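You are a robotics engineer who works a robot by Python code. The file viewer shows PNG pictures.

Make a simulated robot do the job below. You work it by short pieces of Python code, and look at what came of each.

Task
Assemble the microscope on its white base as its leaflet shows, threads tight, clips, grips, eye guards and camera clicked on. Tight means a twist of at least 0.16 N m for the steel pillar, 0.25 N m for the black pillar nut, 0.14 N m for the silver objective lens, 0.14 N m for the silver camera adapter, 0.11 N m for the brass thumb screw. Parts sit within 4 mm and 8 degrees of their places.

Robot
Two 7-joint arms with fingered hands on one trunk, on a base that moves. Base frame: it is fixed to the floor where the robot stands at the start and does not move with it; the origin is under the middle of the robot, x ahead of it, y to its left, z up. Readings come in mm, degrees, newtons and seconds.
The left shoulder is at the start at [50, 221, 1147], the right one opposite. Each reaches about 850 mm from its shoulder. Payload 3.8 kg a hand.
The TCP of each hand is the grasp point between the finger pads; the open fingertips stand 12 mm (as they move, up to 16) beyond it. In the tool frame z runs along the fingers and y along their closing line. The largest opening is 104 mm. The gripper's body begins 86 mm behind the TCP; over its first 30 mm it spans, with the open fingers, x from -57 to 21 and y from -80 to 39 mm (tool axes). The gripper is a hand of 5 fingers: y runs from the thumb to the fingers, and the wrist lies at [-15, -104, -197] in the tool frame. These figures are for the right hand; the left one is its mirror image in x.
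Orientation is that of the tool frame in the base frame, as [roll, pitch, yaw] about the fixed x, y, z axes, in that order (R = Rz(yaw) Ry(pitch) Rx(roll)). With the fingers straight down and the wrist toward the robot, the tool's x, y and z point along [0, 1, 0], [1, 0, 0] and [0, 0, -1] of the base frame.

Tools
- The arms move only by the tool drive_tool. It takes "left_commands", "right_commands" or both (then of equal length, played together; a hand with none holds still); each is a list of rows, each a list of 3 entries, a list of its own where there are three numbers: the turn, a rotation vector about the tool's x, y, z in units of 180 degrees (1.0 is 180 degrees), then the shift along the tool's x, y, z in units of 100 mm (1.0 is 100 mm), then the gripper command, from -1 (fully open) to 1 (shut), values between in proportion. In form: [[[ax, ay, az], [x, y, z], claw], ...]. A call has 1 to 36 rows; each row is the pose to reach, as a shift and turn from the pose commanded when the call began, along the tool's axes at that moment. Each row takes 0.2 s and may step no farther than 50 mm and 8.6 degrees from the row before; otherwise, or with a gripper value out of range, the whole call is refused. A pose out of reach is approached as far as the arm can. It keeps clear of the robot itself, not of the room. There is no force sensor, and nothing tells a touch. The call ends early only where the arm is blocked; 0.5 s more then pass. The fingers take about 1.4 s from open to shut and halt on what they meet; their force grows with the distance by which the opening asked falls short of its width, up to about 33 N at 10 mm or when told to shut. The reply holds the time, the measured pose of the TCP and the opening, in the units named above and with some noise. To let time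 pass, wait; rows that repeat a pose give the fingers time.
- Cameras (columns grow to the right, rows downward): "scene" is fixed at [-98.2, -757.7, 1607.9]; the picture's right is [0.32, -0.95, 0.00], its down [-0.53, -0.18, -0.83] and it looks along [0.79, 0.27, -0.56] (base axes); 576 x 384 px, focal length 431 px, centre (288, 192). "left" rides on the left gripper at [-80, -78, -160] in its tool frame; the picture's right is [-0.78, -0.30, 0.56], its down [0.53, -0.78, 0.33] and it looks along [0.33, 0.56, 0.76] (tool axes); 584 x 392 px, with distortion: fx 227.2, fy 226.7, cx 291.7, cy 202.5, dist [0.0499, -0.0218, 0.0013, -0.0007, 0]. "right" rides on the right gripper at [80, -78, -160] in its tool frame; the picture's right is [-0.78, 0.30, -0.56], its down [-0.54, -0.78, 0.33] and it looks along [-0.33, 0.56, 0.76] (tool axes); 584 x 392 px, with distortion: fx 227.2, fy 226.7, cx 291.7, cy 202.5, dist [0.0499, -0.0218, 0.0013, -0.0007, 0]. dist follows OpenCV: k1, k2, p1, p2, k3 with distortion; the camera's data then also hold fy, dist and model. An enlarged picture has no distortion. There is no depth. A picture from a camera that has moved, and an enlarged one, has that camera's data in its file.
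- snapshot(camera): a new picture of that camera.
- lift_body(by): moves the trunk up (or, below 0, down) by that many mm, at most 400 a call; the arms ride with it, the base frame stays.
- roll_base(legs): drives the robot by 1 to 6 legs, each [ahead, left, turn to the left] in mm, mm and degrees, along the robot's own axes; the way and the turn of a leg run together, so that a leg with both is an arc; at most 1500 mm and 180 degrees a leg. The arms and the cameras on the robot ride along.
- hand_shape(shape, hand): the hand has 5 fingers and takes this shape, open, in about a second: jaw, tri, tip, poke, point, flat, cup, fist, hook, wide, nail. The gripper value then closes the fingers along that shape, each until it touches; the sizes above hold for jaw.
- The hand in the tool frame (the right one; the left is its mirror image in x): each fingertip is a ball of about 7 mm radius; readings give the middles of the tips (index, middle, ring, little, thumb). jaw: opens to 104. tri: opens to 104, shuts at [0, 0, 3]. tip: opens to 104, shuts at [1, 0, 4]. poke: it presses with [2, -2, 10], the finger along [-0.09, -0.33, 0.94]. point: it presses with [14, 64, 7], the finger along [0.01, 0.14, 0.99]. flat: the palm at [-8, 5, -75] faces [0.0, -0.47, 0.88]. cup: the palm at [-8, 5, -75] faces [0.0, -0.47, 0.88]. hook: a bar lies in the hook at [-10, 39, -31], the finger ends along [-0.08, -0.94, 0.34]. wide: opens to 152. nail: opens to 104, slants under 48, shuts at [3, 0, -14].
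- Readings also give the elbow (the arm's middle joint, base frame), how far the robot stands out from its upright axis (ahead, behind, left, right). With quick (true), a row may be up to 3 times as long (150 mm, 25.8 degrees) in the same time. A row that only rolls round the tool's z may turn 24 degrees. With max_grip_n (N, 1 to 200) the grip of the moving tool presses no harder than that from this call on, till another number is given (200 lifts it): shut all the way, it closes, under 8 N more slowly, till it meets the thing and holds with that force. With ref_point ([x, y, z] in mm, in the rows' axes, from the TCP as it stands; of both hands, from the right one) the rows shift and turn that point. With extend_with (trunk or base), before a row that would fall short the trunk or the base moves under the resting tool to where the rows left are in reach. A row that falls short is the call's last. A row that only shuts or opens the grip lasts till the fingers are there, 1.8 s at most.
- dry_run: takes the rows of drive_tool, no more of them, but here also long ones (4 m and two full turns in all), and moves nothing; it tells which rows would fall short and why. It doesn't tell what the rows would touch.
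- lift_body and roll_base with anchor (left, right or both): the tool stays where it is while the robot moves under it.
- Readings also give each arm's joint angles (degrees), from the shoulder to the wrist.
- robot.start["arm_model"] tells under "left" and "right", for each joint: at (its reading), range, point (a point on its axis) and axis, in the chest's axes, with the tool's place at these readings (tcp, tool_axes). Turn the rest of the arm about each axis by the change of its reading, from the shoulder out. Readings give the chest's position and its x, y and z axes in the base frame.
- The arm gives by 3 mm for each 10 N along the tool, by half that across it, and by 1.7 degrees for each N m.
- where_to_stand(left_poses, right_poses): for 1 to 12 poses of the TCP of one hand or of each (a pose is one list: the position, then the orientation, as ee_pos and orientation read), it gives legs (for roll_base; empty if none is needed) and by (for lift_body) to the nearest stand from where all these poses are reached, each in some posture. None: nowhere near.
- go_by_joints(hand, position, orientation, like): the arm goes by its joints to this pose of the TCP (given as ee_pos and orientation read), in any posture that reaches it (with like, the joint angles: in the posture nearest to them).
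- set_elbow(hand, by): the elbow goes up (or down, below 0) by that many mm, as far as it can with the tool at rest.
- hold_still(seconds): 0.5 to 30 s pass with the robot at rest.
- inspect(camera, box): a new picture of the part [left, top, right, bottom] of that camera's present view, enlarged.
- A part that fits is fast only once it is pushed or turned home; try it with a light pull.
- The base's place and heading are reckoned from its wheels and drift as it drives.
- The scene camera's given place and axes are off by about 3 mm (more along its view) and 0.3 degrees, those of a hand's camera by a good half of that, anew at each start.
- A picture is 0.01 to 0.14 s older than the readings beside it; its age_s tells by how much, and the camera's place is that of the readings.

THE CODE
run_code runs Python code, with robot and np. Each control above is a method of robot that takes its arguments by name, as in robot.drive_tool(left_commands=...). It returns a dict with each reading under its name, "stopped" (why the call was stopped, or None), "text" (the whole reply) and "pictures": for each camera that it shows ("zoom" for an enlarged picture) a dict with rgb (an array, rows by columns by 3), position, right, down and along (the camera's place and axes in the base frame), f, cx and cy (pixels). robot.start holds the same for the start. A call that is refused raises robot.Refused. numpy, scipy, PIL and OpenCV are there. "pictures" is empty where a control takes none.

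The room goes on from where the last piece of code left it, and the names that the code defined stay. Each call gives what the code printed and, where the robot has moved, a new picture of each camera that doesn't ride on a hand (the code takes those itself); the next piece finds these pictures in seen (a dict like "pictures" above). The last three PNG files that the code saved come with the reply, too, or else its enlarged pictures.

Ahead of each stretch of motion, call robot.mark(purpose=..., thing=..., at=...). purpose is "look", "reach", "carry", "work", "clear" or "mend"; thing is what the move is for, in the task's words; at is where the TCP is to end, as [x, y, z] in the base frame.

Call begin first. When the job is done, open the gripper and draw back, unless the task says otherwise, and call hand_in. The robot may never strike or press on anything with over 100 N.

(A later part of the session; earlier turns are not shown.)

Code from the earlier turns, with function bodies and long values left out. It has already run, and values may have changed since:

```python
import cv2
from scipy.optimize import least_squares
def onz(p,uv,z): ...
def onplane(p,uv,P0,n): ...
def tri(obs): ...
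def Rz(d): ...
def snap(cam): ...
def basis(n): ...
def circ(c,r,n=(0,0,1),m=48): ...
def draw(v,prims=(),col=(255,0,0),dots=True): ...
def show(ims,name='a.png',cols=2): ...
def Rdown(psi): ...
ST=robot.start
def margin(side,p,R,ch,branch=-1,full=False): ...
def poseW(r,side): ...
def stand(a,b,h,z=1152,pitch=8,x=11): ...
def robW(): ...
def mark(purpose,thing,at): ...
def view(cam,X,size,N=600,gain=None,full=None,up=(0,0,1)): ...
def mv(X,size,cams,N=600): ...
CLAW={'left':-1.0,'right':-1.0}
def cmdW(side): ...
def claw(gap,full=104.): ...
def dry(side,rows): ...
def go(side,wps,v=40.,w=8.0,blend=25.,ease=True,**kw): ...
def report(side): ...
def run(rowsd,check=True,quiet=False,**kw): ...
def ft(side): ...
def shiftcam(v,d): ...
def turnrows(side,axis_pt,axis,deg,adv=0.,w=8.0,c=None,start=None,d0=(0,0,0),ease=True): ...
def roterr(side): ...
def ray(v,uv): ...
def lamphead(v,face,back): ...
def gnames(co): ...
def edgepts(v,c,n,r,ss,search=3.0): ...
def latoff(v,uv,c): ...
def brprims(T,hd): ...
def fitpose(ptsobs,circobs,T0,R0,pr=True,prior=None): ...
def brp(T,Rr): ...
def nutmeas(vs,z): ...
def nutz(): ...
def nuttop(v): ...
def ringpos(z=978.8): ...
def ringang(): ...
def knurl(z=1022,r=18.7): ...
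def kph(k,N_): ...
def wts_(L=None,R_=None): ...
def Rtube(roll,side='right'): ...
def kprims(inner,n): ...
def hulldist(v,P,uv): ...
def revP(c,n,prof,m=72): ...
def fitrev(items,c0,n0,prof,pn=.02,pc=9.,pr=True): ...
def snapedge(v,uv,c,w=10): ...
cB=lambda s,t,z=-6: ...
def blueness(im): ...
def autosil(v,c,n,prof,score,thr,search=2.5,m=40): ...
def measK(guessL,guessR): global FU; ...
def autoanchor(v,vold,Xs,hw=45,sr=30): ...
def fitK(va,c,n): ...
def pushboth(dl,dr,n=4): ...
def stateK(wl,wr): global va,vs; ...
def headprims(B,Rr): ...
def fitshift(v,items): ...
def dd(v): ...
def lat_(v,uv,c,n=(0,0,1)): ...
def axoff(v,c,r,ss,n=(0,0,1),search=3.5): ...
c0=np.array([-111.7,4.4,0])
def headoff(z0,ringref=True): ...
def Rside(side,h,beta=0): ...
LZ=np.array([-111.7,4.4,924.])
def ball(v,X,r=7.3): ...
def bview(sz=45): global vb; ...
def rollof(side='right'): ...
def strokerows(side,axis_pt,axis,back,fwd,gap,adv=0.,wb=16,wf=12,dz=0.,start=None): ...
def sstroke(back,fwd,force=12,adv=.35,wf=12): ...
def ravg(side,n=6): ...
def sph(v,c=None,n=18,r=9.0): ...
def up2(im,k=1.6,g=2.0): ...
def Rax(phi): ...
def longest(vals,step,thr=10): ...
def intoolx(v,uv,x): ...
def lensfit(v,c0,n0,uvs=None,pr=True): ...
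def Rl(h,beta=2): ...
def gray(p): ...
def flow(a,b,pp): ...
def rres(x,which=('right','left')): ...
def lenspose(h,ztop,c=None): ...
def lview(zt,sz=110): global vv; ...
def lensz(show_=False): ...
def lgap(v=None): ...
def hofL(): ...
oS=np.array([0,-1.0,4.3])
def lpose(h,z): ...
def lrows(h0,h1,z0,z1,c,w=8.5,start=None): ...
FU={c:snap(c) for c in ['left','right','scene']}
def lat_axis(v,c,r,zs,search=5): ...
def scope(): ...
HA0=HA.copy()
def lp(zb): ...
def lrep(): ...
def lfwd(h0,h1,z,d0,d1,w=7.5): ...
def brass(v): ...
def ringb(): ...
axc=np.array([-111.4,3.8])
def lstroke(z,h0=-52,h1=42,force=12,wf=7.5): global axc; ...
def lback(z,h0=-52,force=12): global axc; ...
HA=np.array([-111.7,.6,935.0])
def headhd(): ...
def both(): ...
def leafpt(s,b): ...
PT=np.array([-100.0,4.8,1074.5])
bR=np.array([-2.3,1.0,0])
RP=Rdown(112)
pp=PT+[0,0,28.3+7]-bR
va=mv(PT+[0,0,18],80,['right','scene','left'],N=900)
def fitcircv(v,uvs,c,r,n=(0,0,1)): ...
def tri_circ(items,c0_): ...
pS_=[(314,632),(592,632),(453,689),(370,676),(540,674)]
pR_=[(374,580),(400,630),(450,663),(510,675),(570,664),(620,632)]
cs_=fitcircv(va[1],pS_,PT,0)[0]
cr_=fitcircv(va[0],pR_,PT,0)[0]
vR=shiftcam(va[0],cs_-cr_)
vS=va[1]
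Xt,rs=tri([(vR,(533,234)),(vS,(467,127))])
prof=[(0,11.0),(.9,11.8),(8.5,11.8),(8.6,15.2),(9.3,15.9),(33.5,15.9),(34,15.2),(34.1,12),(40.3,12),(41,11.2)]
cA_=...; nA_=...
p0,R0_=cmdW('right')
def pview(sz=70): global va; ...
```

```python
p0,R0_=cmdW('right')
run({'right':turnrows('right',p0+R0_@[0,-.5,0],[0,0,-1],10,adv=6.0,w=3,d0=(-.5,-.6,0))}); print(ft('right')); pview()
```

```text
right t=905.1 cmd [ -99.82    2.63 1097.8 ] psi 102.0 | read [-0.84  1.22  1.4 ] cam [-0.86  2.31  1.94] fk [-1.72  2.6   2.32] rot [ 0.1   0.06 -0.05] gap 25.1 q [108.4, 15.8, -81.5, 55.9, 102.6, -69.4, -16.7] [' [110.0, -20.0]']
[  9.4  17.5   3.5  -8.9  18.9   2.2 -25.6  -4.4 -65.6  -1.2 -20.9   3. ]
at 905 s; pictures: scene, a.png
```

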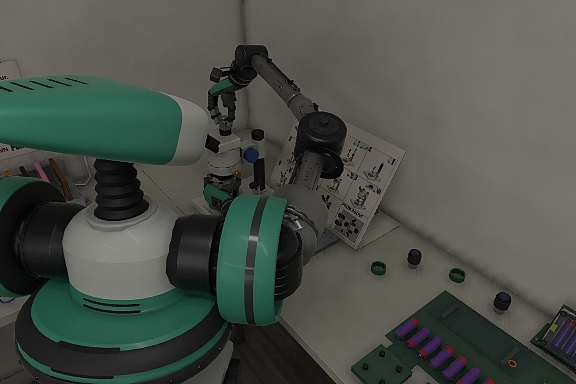

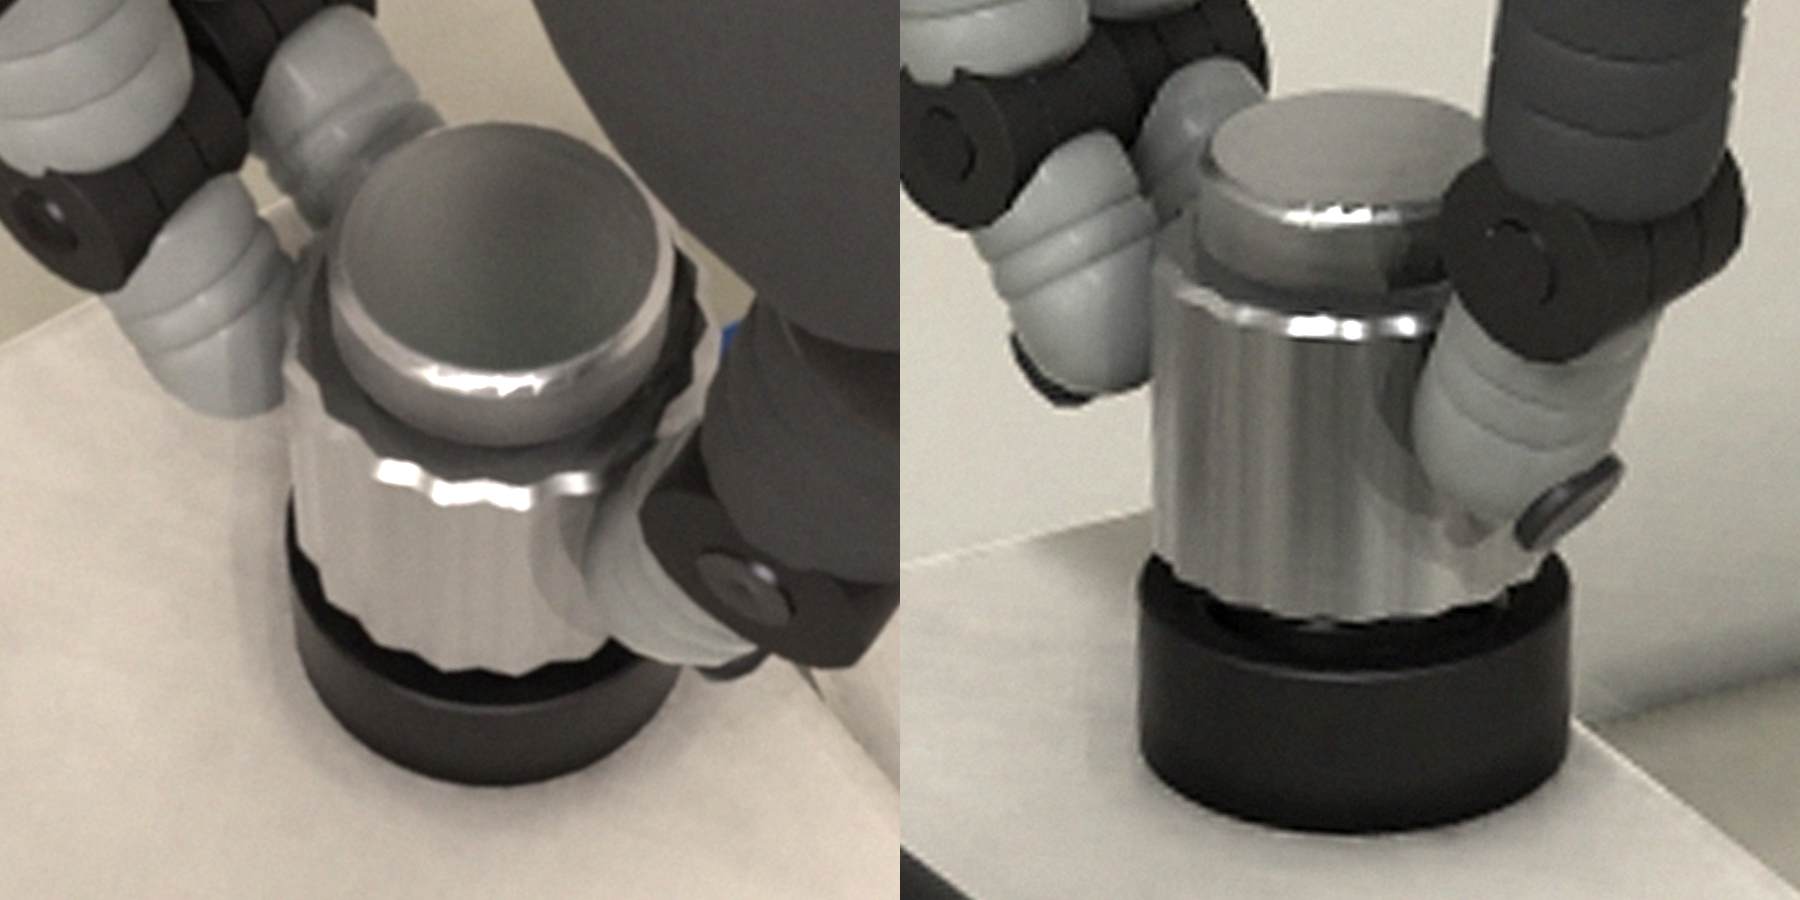

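```python
a_,b_,h_=robW()
for dz in(0,60,120,180):
    c_=stand(a_,b_,h_,z=1152+dz); print(dz,[(ps,int(margin('right',np.array([-99.5,4,1097.]),Rdown(ps),c_))) for ps in range(-45,181,15)],'left',int(margin('left',LZ,Rl(42),c_)),int(margin('left',LZ,Rl(20),c_)))
p0,R0_=cmdW('right'); ax=p0+R0_@[0,-.5,0]
for d in(100,110,120,130): print(d,dry('right',turnrows('right',ax,[0,0,-1],d,w=10)).split('\n')[0][:140])
```

```text
0 [(-45, -99), (-30, -99), (-15, 5), (0, 17), (15, 22), (30, 26), (45, 28), (60, 30), (75, 33), (90, 33), (105, 32), (120, 30), (135, -99), (150, -99), (165, -99), (180, -99)] left 10 21
60 [(-45, -99), (-30, -99), (-15, 11), (0, 20), (15, 25), (30, 29), (45, 31), (60, 34), (75, 37), (90, 37), (105, 33), (120, 33), (135, 26), (150, -99), (165, -99), (180, -99)] left 12 23
120 [(-45, -99), (-30, -99), (-15, 13), (0, 21), (15, 28), (30, 31), (45, 32), (60, 35), (75, 38), (90, 38), (105, 35), (120, 33), (135, 29), (150, -99), (165, -99), (180, -99)] left 16 27
180 [(-45, -99), (-30, -99), (-15, 13), (0, 22), (15, 29), (30, 33), (45, 32), (60, 35), (75, 38), (90, 38), (105, 35), (120, 33), (135, 29), (150, -99), (165, -99), (180, -99)] left -99 22
100 every row is in reach
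110 every row is in reach
120 every row is in reach
130 right hand would fall short: row 14, 15 (row 14: joint 2 at its end (1 is at the shoulder); short by 1.0 mm and 8.0 degrees; no clear postur
at 905 s; pictures: scene
```

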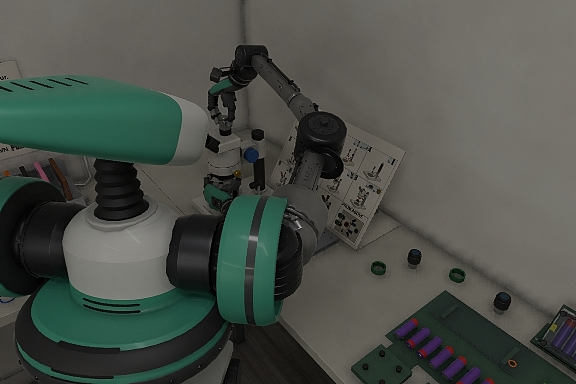

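```python
import inspect as _i
print(cmdW('left'),cmdW('right'))
```

```text
(array([-115.16,    0.37,  925.5 ]), array([[-0.03, -0.67,  0.74],
       [-0.02,  0.74,  0.67],
       [-1.  ,  0.  , -0.03]])) (array([ -99.82,    2.63, 1097.8 ]), array([[-0.98, -0.21,  0.  ],
       [-0.21,  0.98,  0.  ],
       [ 0.  ,  0.  , -1.  ]]))
at 905 s; pictures: none, as the robot has not moved
```

```python
print('axc',axc,'oS',oS,'HA',HA,'HA0',HA0,'PT',PT,'c0',c0)
report('left'); report('right')
print(ft('left'))
FU.update({c:snap(c) for c in ['left','right','scene']})
va=mv([-111.7,4.4,925],130,['left','scene'],N=900); show(va,'a.png')
```

```text
axc [-111.3    2.5] oS [ 0.  -1.   4.3] HA [-111.7    0.6  935. ] HA0 [-111.8    5.7  935.3] PT [-100.     4.8 1074.5] c0 [-111.7    4.4    0. ]
left t=905.1 cmd [-115.16    0.37  925.5 ] psi 132.0 | read [-1.81 -1.    0.  ] cam [-2.31 -1.36 -0.41] fk [-1.16  0.34  1.13] rot [ 0.05 -0.12 -0.02] gap 65.2 q [28.8, -12.4, -39.8, 74.7, -81.9, -76.6, 169.7] []
right t=905.1 cmd [ -99.82    2.63 1097.8 ] psi 102.0 | read [-0.84  1.22  1.4 ] cam [-0.86  2.31  1.94] fk [-1.72  2.6   2.32] rot [ 0.1   0.06 -0.05] gap 25.1 q [108.4, 15.8, -81.5, 55.9, 102.6, -69.4, -16.7] [' [110.0, -20.0]']
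[ -0.2  38.9   4.8   8.6  -3.7 -47.1  24.8  -7.2 -54.7   0.  -40.4   3.1]
at 905 s; pictures: a.png
```

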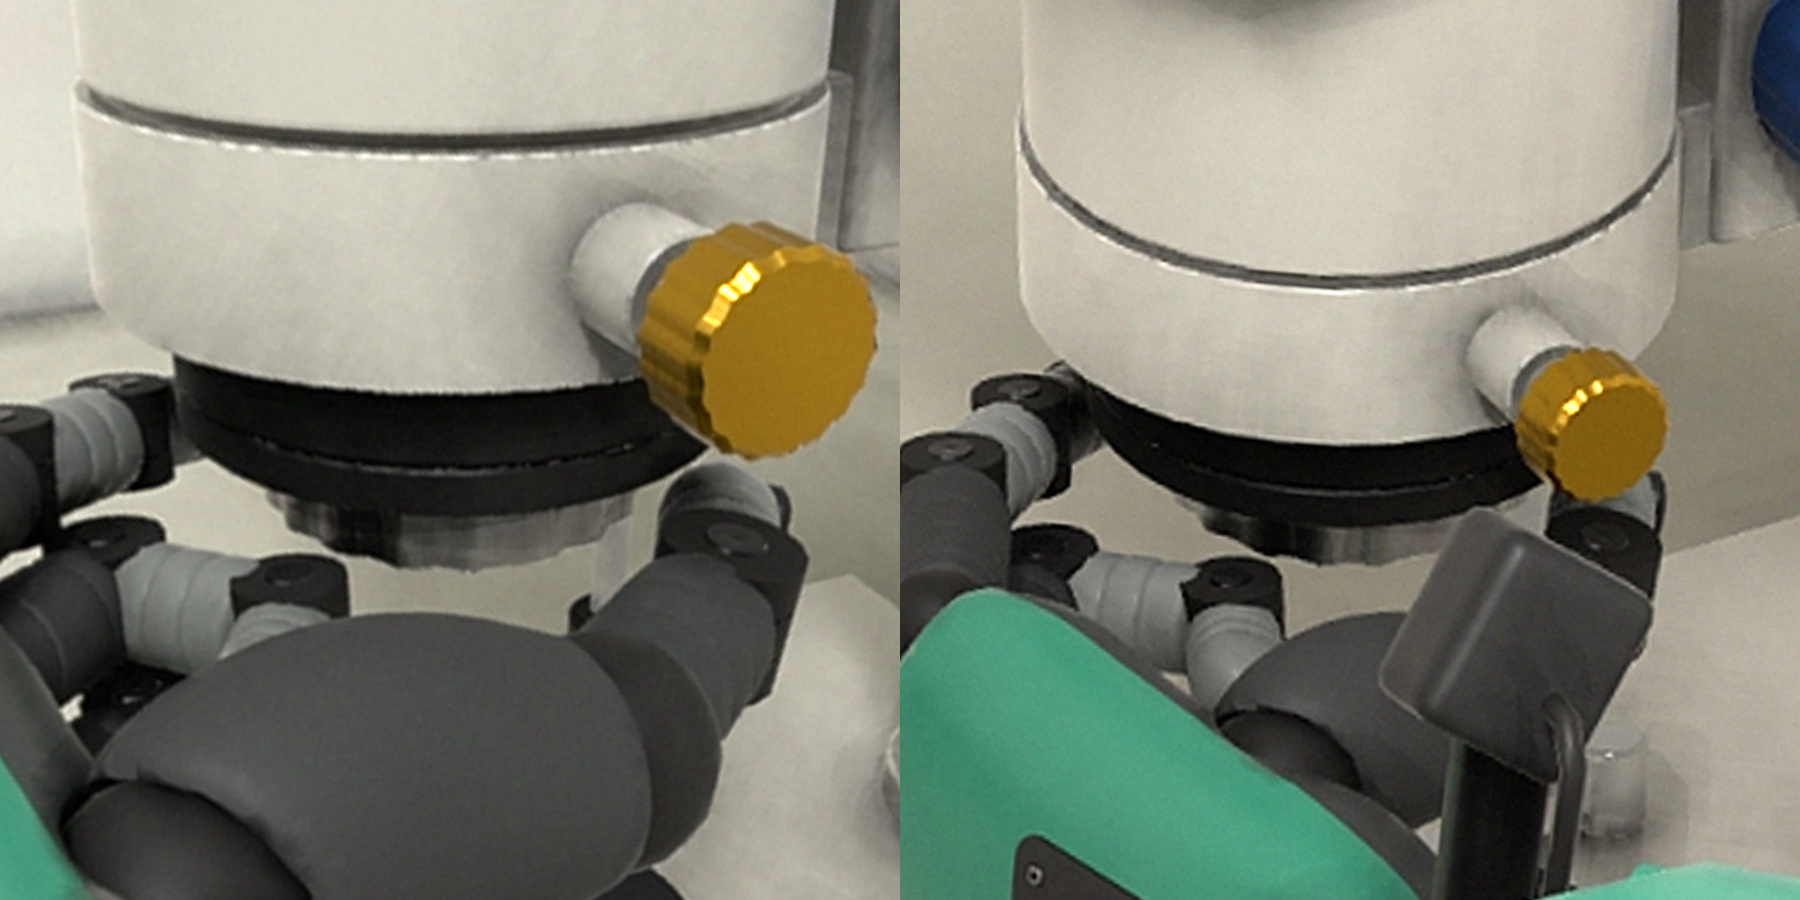

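```python
pl,Rl0=cmdW('left'); pl2=pl+[1,3,0]
mark('reach','silver objective lens (to steady the head)',pl2)
run({'left':[(pl2,Rl0,CLAW['left']),(pl2,Rl0,1.0)]},max_grip_n=12)
print(ft('left'),'ringb',ringb())
p0,R0_=cmdW('right'); ax=p0+R0_@[0,-.5,0]
mark('work','silver camera adapter',p0)
rows=turnrows('right',ax,[0,0,-1],112,adv=0.5,w=12)
run({'right':rows},max_grip_n=12)
print(ft('right')); print(roterr('right'))
def hv():
    v=view('scene',[-112,4,1000],170,N=900); return v
pview(); 
v=hv(); show([draw(v,headprims(c0+[0,0,934.5],Rz(180.1)))],'b.png')
```

```text
left t=906.6 cmd [-114.16    3.37  925.5 ] psi 132.0 | read [-1.    0.17  0.4 ] cam [-2.13 -0.42  0.01] fk [-1.02  0.43  1.86] rot [ 0.02 -0.08 -0.05] gap 47.5 q [29.8, -11.6, -40.5, 75.0, -80.5, -77.2, 169.4] [' [160.0, 0.0]']
[ -0.1  29.4   4.1   8.5  -3.2 -49.1  25.1  -6.8 -58.1   0.2 -33.6   2.9] ringb 4.1
right t=909.3 cmd [ -99.22    2.05 1097.3 ] psi -10.0 | read [1.19 0.53 1.1 ] cam [2.12 0.53 1.61] fk [1.04 2.45 2.42] rot [ 0.15 -0.1   0.07] gap 25.1 q [116.5, -13.6, -97.2, 31.2, 71.5, -103.2, 92.2] [' [0.0, -140.0]']
[  8.9  17.6   4.1  -8.9  17.3   2.8 -25.6  -4.4 -65.6   1.3 -21.3   3.4]
[[ 0.2  -0.03  0.06]
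 [ 0.11 -0.16  0.07]
 [ 0.22 -0.18  0.07]]
at 909 s; pictures: scene, a.png, b.png
```

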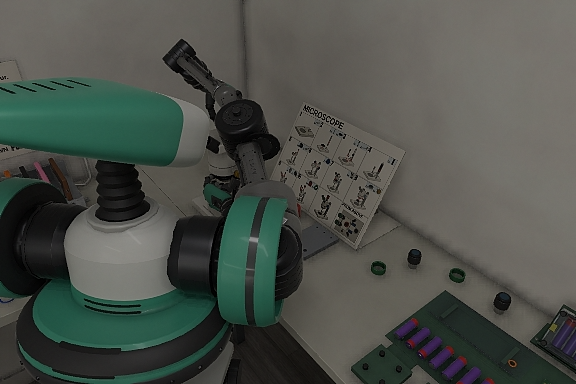

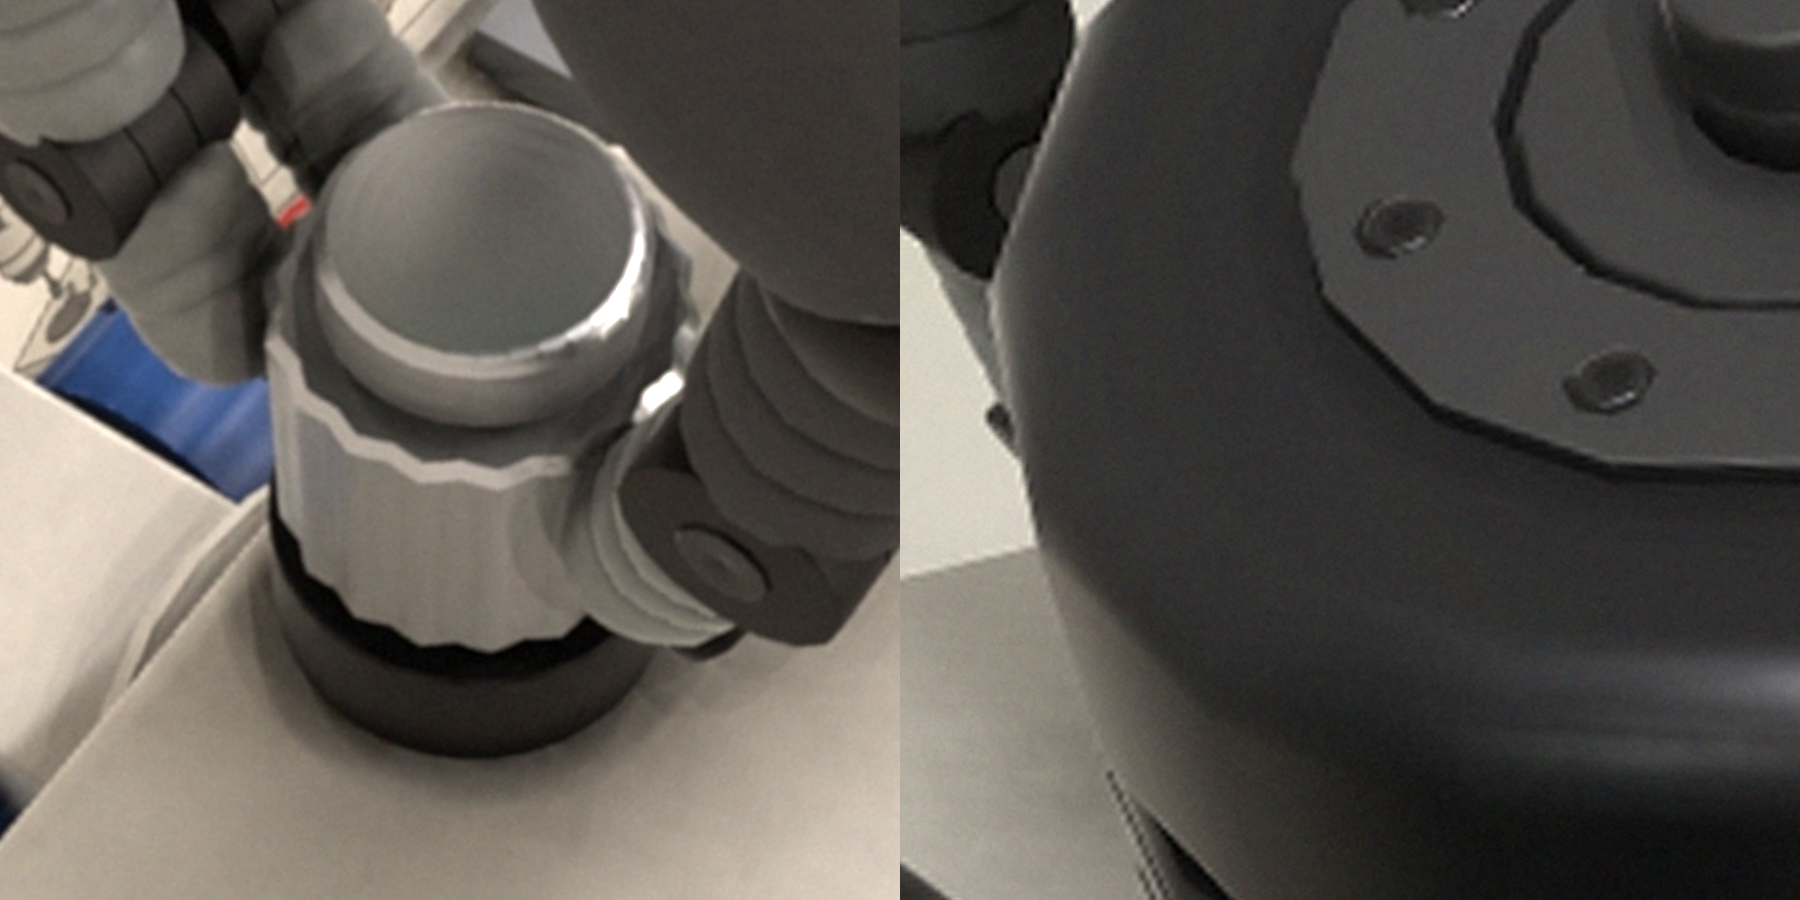

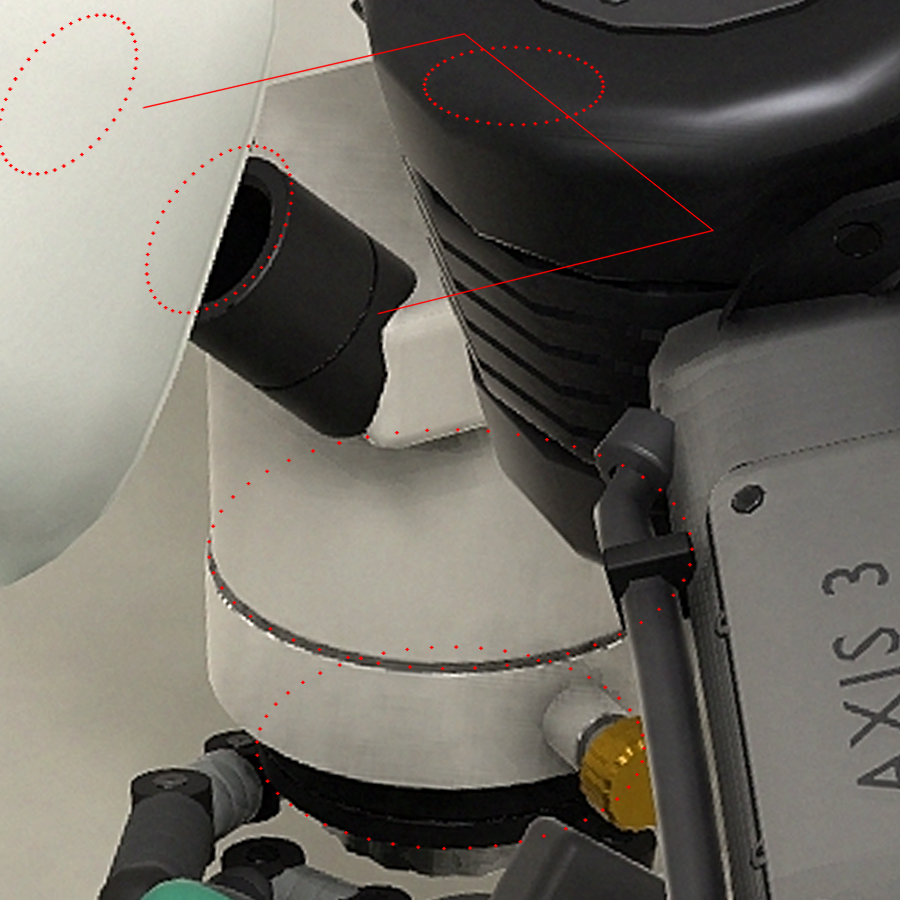

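```python
def backrows(ax,back,gap=42,dz=0.,wb=16):
    p,R=cmdW('right'); rows=[(p,R,claw(gap))]
    rows+=turnrows('right',ax,[0,0,-1],-back,w=wb,start=rows[-1],adv=dz)
    rows.append((rows[-1][0],rows[-1][1],1.0)); return rows
mark('work','silver camera adapter',cmdW('right')[0])
run({'right':backrows(ax,124,dz=-0.8)},max_grip_n=12)
print(ft('right'),ringb())
pview(); v=hv(); show([draw(v,headprims(c0+[0,0,934.5],Rz(180.1)))],'b.png')
```

```text
right t=914.0 cmd [ -99.92    2.59 1098.1 ] psi 114.0 | read [-1.69  0.87 -0.4 ] cam [-0.08  1.18  1.35] fk [-2.09  0.46  1.93] rot [ 0.19 -0.03  0.02] gap 25.0 q [104.5, 11.3, -71.6, 47.2, 101.4, -77.5, -32.8] [' [120.0, -10.0]']
[  8.9  17.6   4.1  -8.9  19.7   4.4 -24.5  -7.3 -55.7  -0.5 -22.6   2.4] 3.4
at 914 s; pictures: scene, a.png, b.png
```

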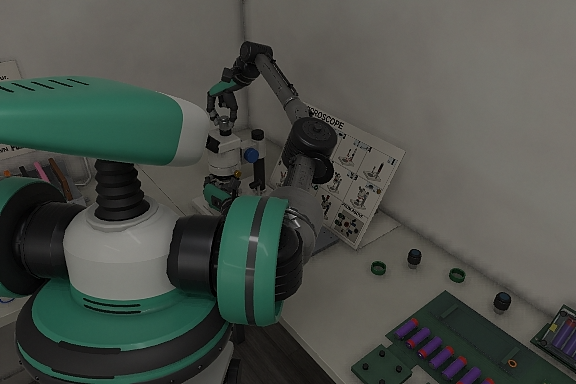

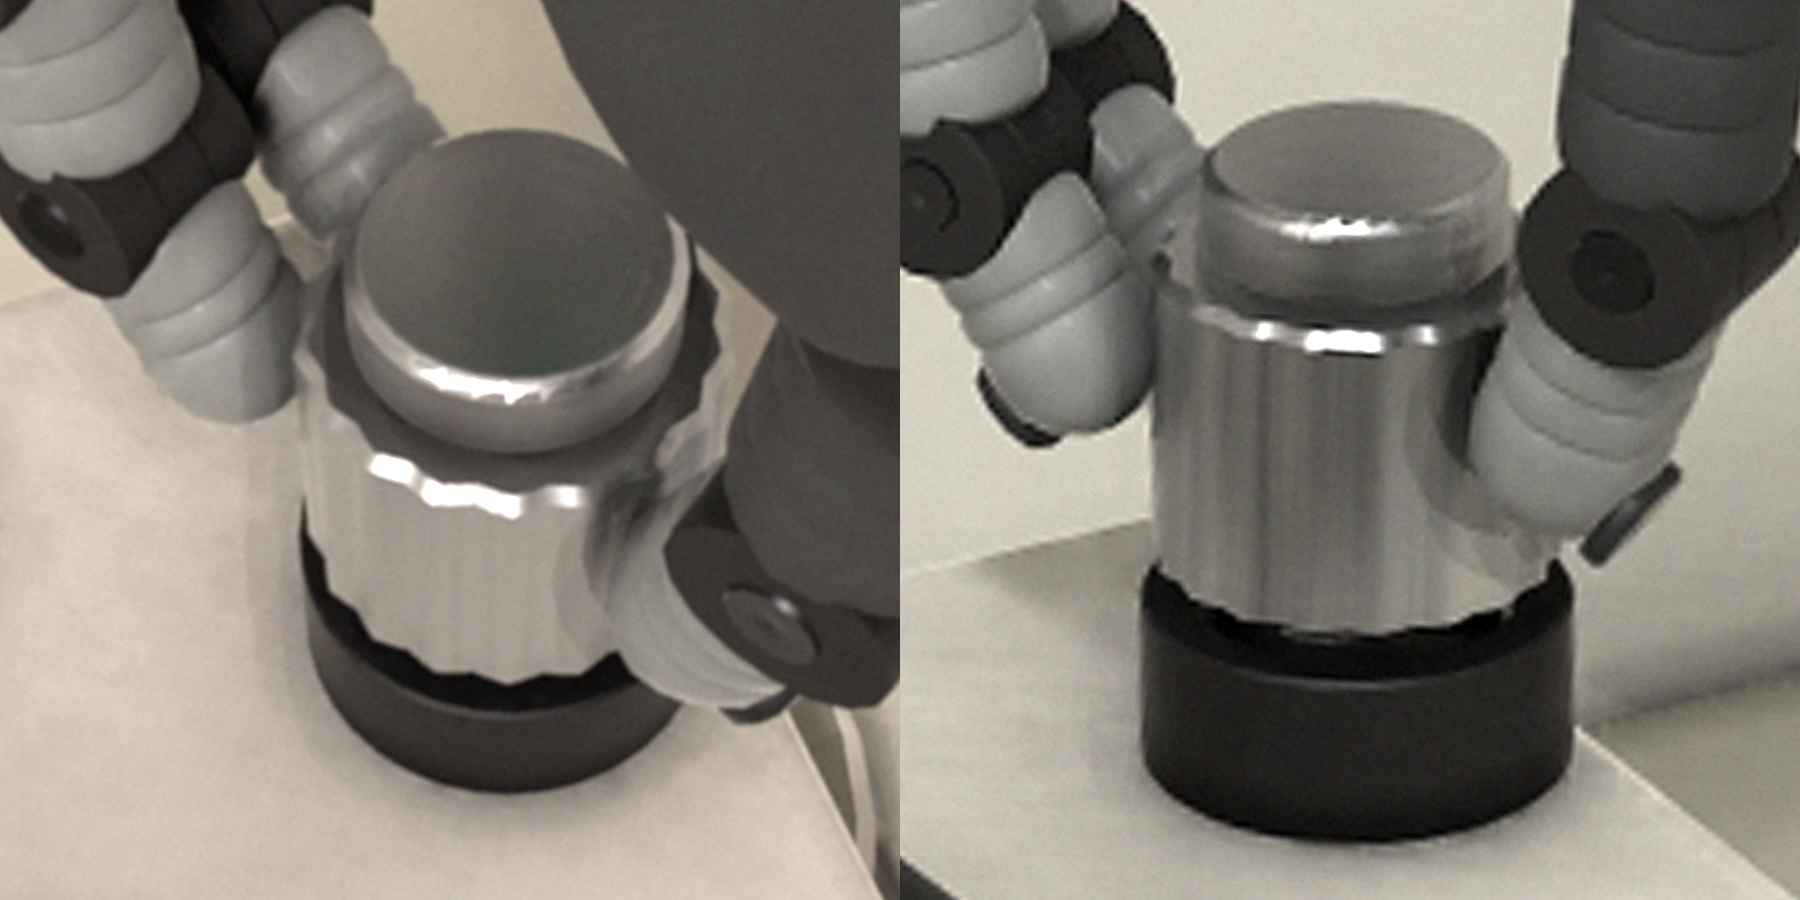

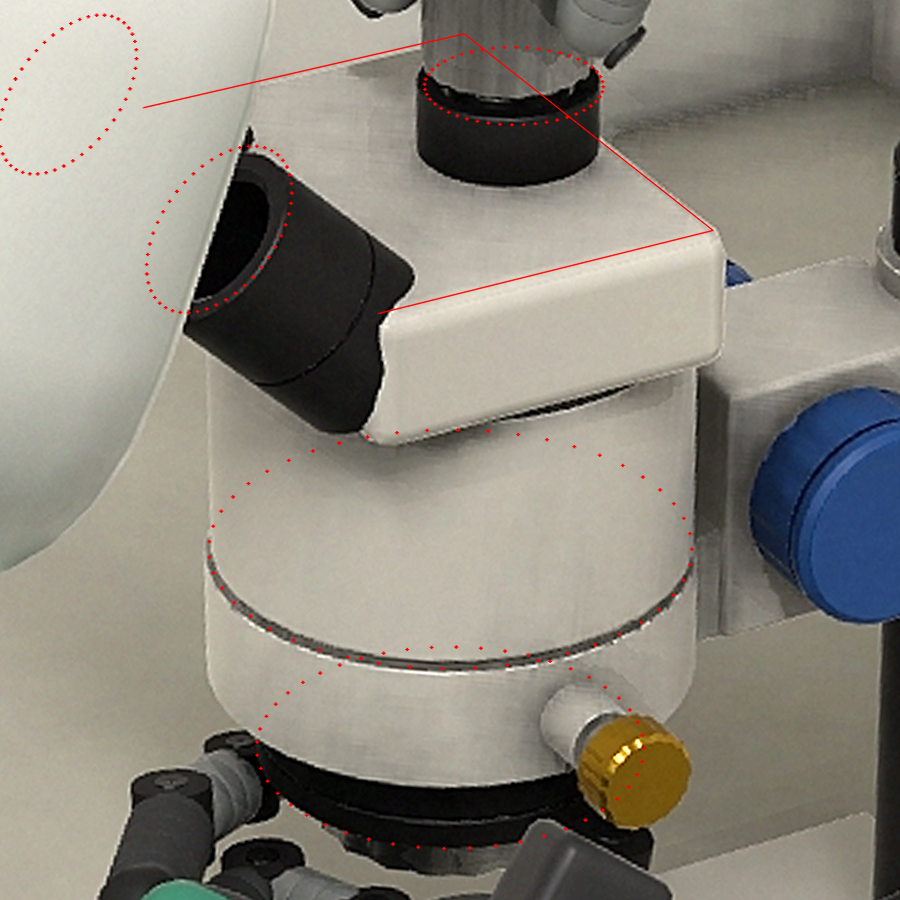

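```python
def agap():
    v=view('scene',PT+[0,0,12],70,N=900); g=cv2.GaussianBlur(v['rgb'].astype(float).mean(2),(0,0),2)
    cols=g[:,430:480].mean(1); d=np.gradient(cols)
    top=60+np.argmin(d[60:190]); bot=780+np.argmax(d[780:880])
    return bot-top,top,bot
print(agap())
def stroke(fwd=124,adv=1.0,dz=-0.5,back=124,force=12,wf=12):
    run({'right':turnrows('right',ax,[0,0,-1],fwd,adv=adv,w=wf)},max_grip_n=force,quiet=True)
    e=roterr('right')[:,2]; f1=ft('right'); zl=poseW(ST,'right')[0]-cmdW('right')[0]; el=roterr('left')[:,2]
    print('end of stroke: lag',e,'left',el,'pos',zl,'tips',f1[[0,1,3,4,9,10]])
    if back:
        run({'right':backrows(ax,back,dz=dz)},max_grip_n=force,quiet=True)
        print('   back: agap',agap(),'ringb',ringb(),'z',cmdW('right')[0][2],'tips',ft('right')[[0,1,3,4,9,10]])
mark('work','silver camera adapter',cmdW('right')[0])
stroke(); stroke()
pview(); v=hv(); show([draw(v,headprims(c0+[0,0,934.5],Rz(180.1)))],'b.png')
```

```text
(np.int64(743), np.int64(101), np.int64(844))
end of stroke: lag [-0.24 -0.26 -0.3 ] left [-0.04 -0.12 -0.13] pos [1.64 1.66 1.2 ] tips [  9.3  16.7  -8.9  19.7   1.5 -19.8]
   back: agap (np.int64(739), np.int64(105), np.int64(844)) ringb 3.1 z 1097.6 tips [  8.8  16.5  -9.2  18.3  -0.1 -24.6]
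end of stroke: lag [-0.24 -0.2  -0.22] left [ 0.06 -0.06 -0.08] pos [1.56 1.61 0.9 ] tips [  9.5  15.1  -9.5  18.5   0.8 -21.9]
   back: agap (np.int64(735), np.int64(109), np.int64(844)) ringb 3.5 z 1097.1 tips [  9.2  17.4  -8.5  18.1   0.  -21.9]
at 930 s; pictures: scene, a.png, b.png
```

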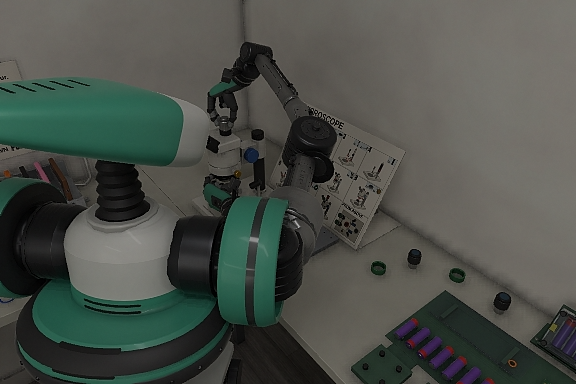

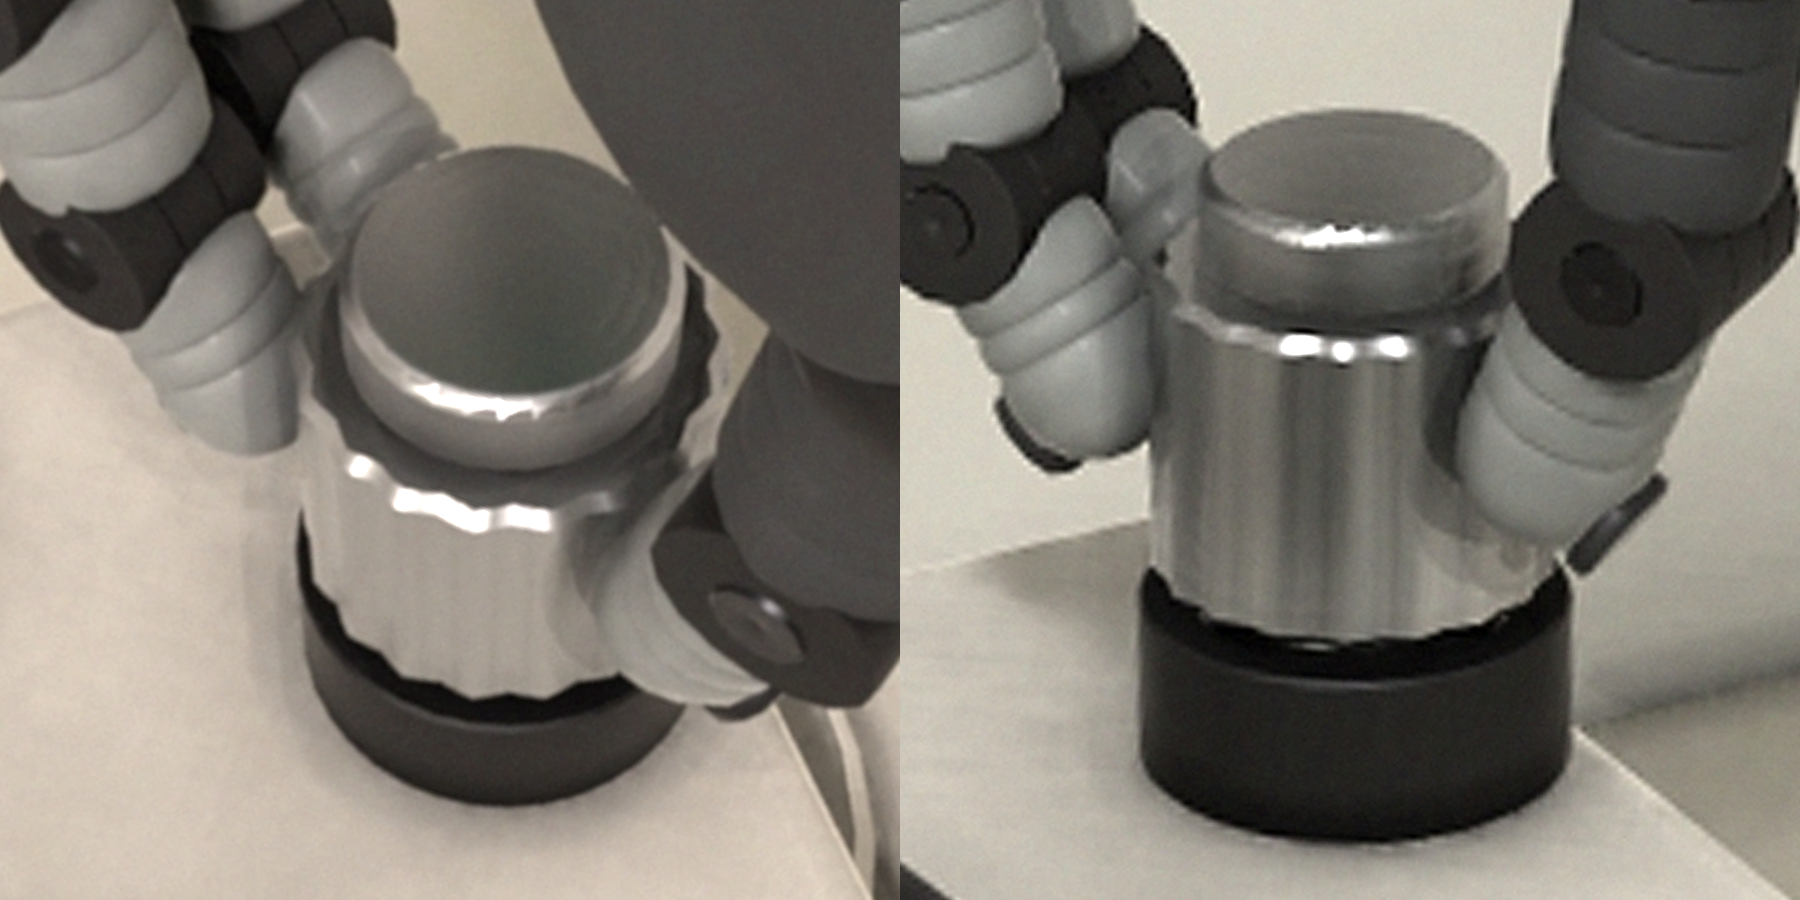

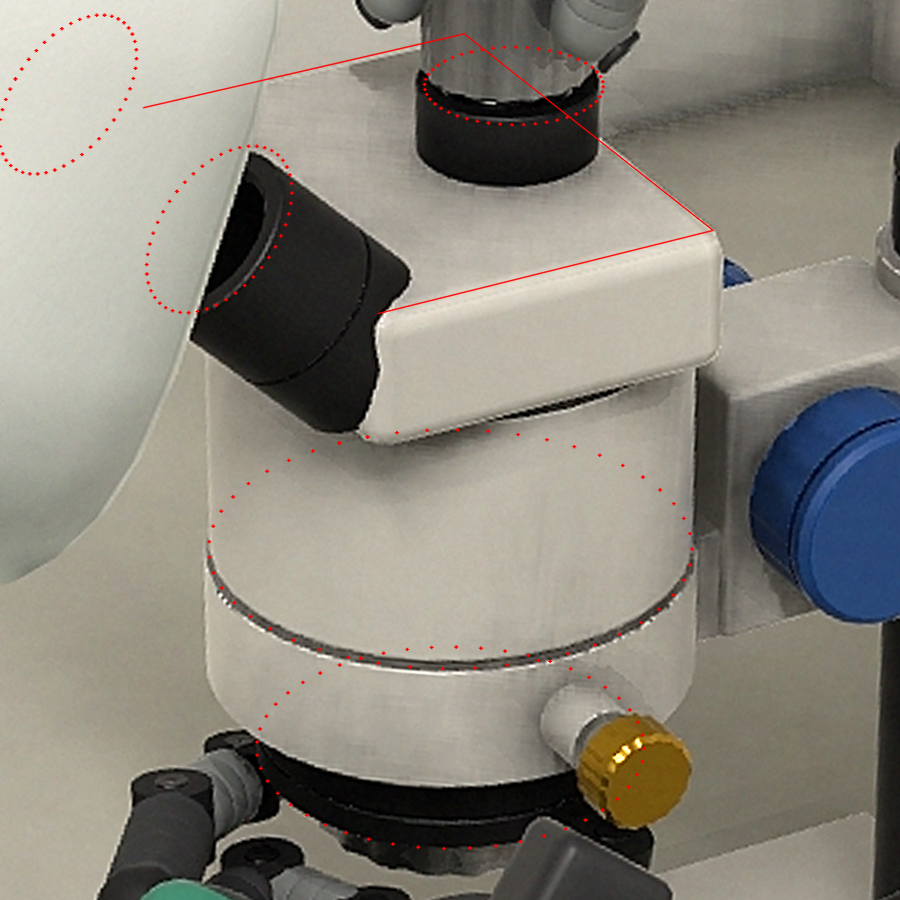

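```python
def hedge():
    v=hv(); g=cv2.GaussianBlur(v['rgb'].astype(float).mean(2),(0,0),1.2)
    r=g[300:345].mean(0); d=np.gradient(r); x1=690+np.argmin(d[690:735])
    r=g[345:385].mean(0); d=np.gradient(r); x2=340+np.argmax(d[340:420])
    return x1,x2
print(hedge())
def cycle(adv=0.8,dz=-0.45):
    rows=turnrows('right',ax,[0,0,-1],124,adv=adv,w=12)
    rows.append((rows[-1][0],rows[-1][1],claw(42)))
    rows+=turnrows('right',ax,[0,0,-1],-124,w=16,start=rows[-1],adv=dz); rows.append((rows[-1][0],rows[-1][1],1.0))
    run({'right':rows},max_grip_n=12,quiet=True)
    g=agap(); h=hedge(); b=ringb(); print('agap',g[0],'head',h,'ringb',b,'z',round(cmdW('right')[0][2],1),'tips',ft('right')[[0,1,3,4,9,10]]); return g[0],h,b
gp=735
for k in range(5):
    g_,h_,b_=cycle()
    if g_>gp-2 or abs(h_[1]-378)>9 or abs(b_-4.4)>2.2: print('check'); break
    gp=g_
pview(); v=hv(); show([draw(v,headprims(c0+[0,0,934.5],Rz(180.1)))],'b.png')
```

```text
(np.int64(715), np.int64(377))
agap 729 head (np.int64(715), np.int64(377)) ringb 3.4 z 1096.8 tips [  8.9  16.2  -8.5  18.1   0.  -23.4]
agap 727 head (np.int64(723), np.int64(376)) ringb 3.3 z 1096.4 tips [  9.3  17.1  -7.9  19.8   0.3 -25.3]
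agap 724 head (np.int64(723), np.int64(376)) ringb 3.0 z 1096.1 tips [  8.9  18.3  -8.4  19.5   0.6 -22.4]
agap 720 head (np.int64(723), np.int64(376)) ringb 3.0 z 1095.7 tips [  9.8  16.1  -8.4  19.5   2.1 -22.4]
agap 715 head (np.int64(715), np.int64(374)) ringb 3.1 z 1095.4 tips [  8.9  18.3  -9.2  20.5  -0.3 -20.6]
at 966 s; pictures: scene, a.png, b.png
```

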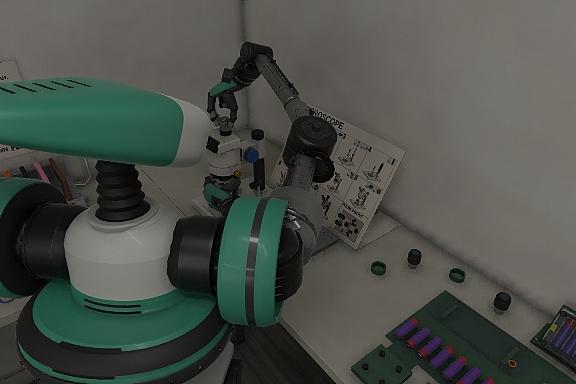

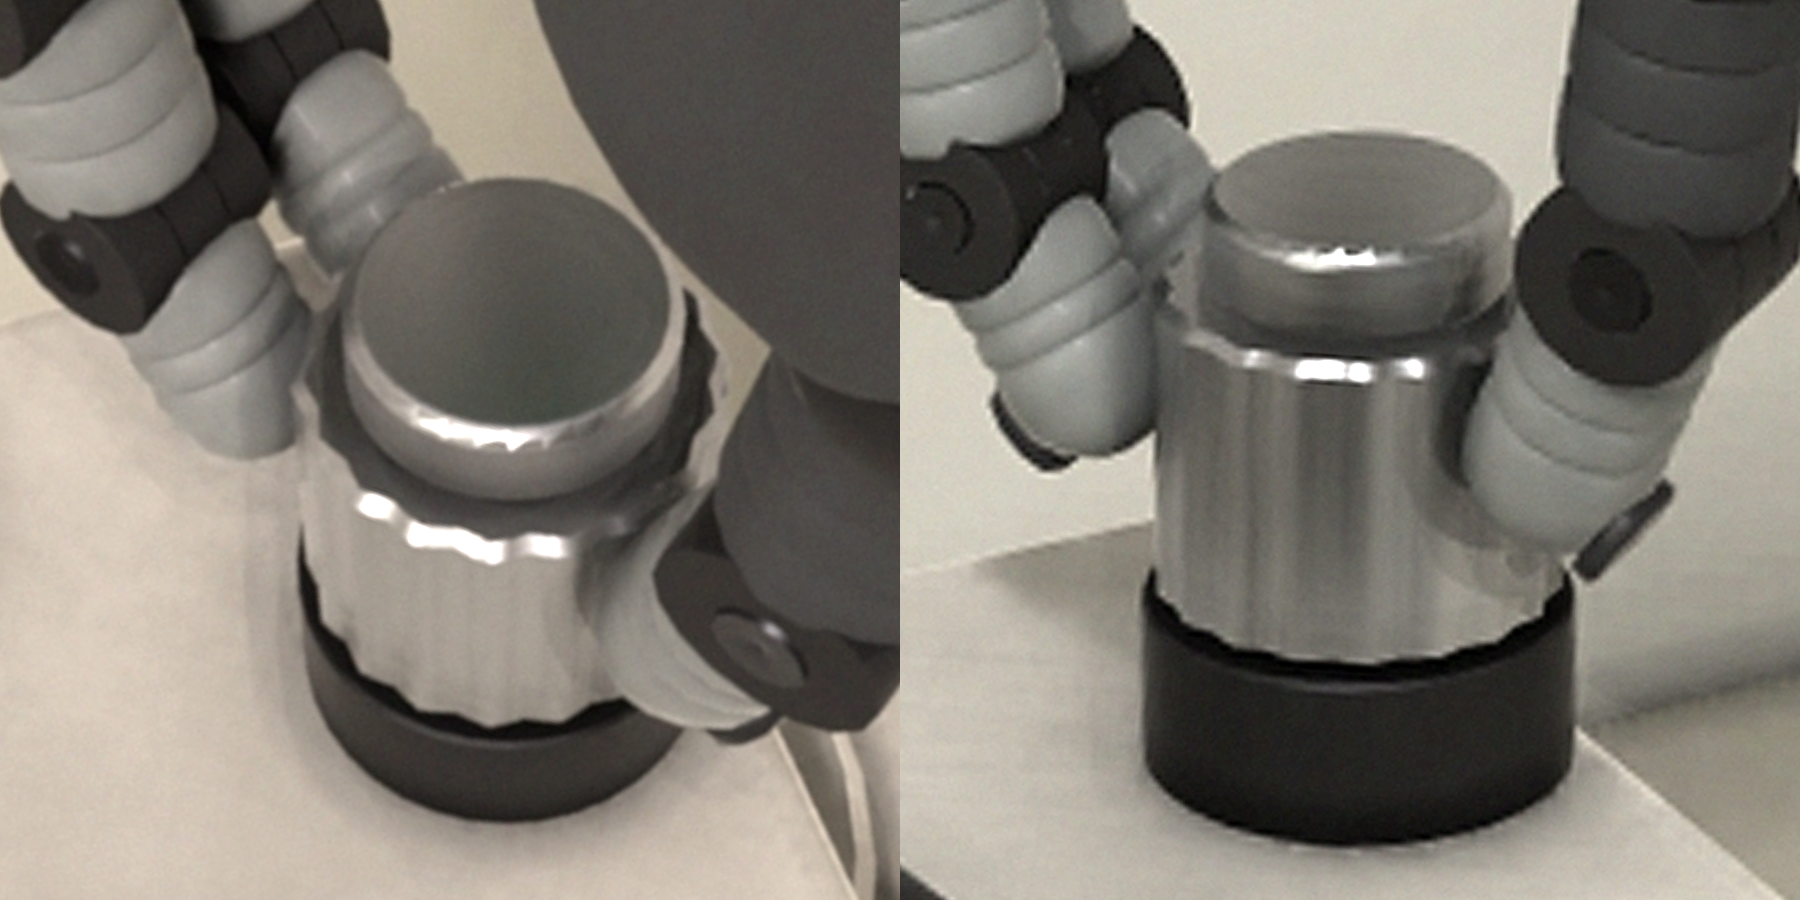

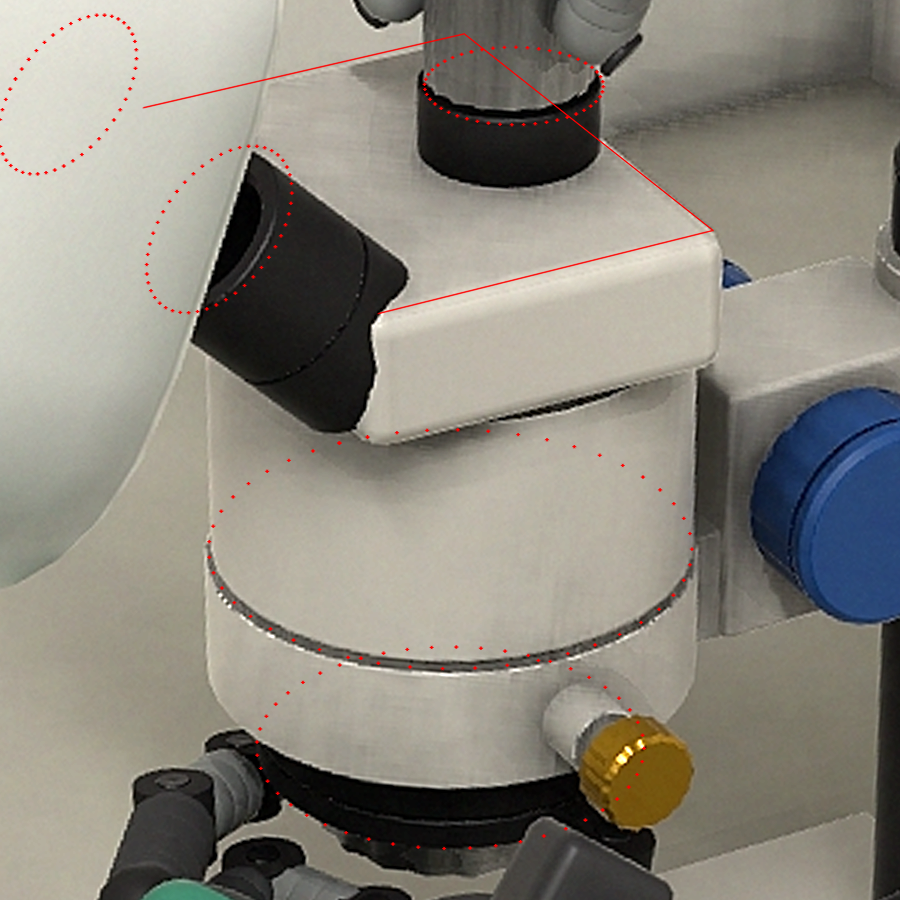

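```python
gp=715
for k in range(3):
    g_,h_,b_=cycle()
    if g_>gp-2 or abs(h_[1]-378)>10 or abs(b_-4.4)>2.2: print('check'); break
    gp=g_
pview(); v=hv(); show([draw(v,headprims(c0+[0,0,934.5],Rz(180.1)))],'b.png')
```

```text
agap 711 head (np.int64(714), np.int64(373)) ringb 2.5 z 1095.0 tips [  8.8  16.   -8.8  17.1  -0.5 -24.1]
agap 710 head (np.int64(726), np.int64(389)) ringb -0.8 z 1094.7 tips [  9.4  14.4  -7.3  15.3  -0.1 -25.2]
check
at 981 s; pictures: scene, a.png, b.png
```

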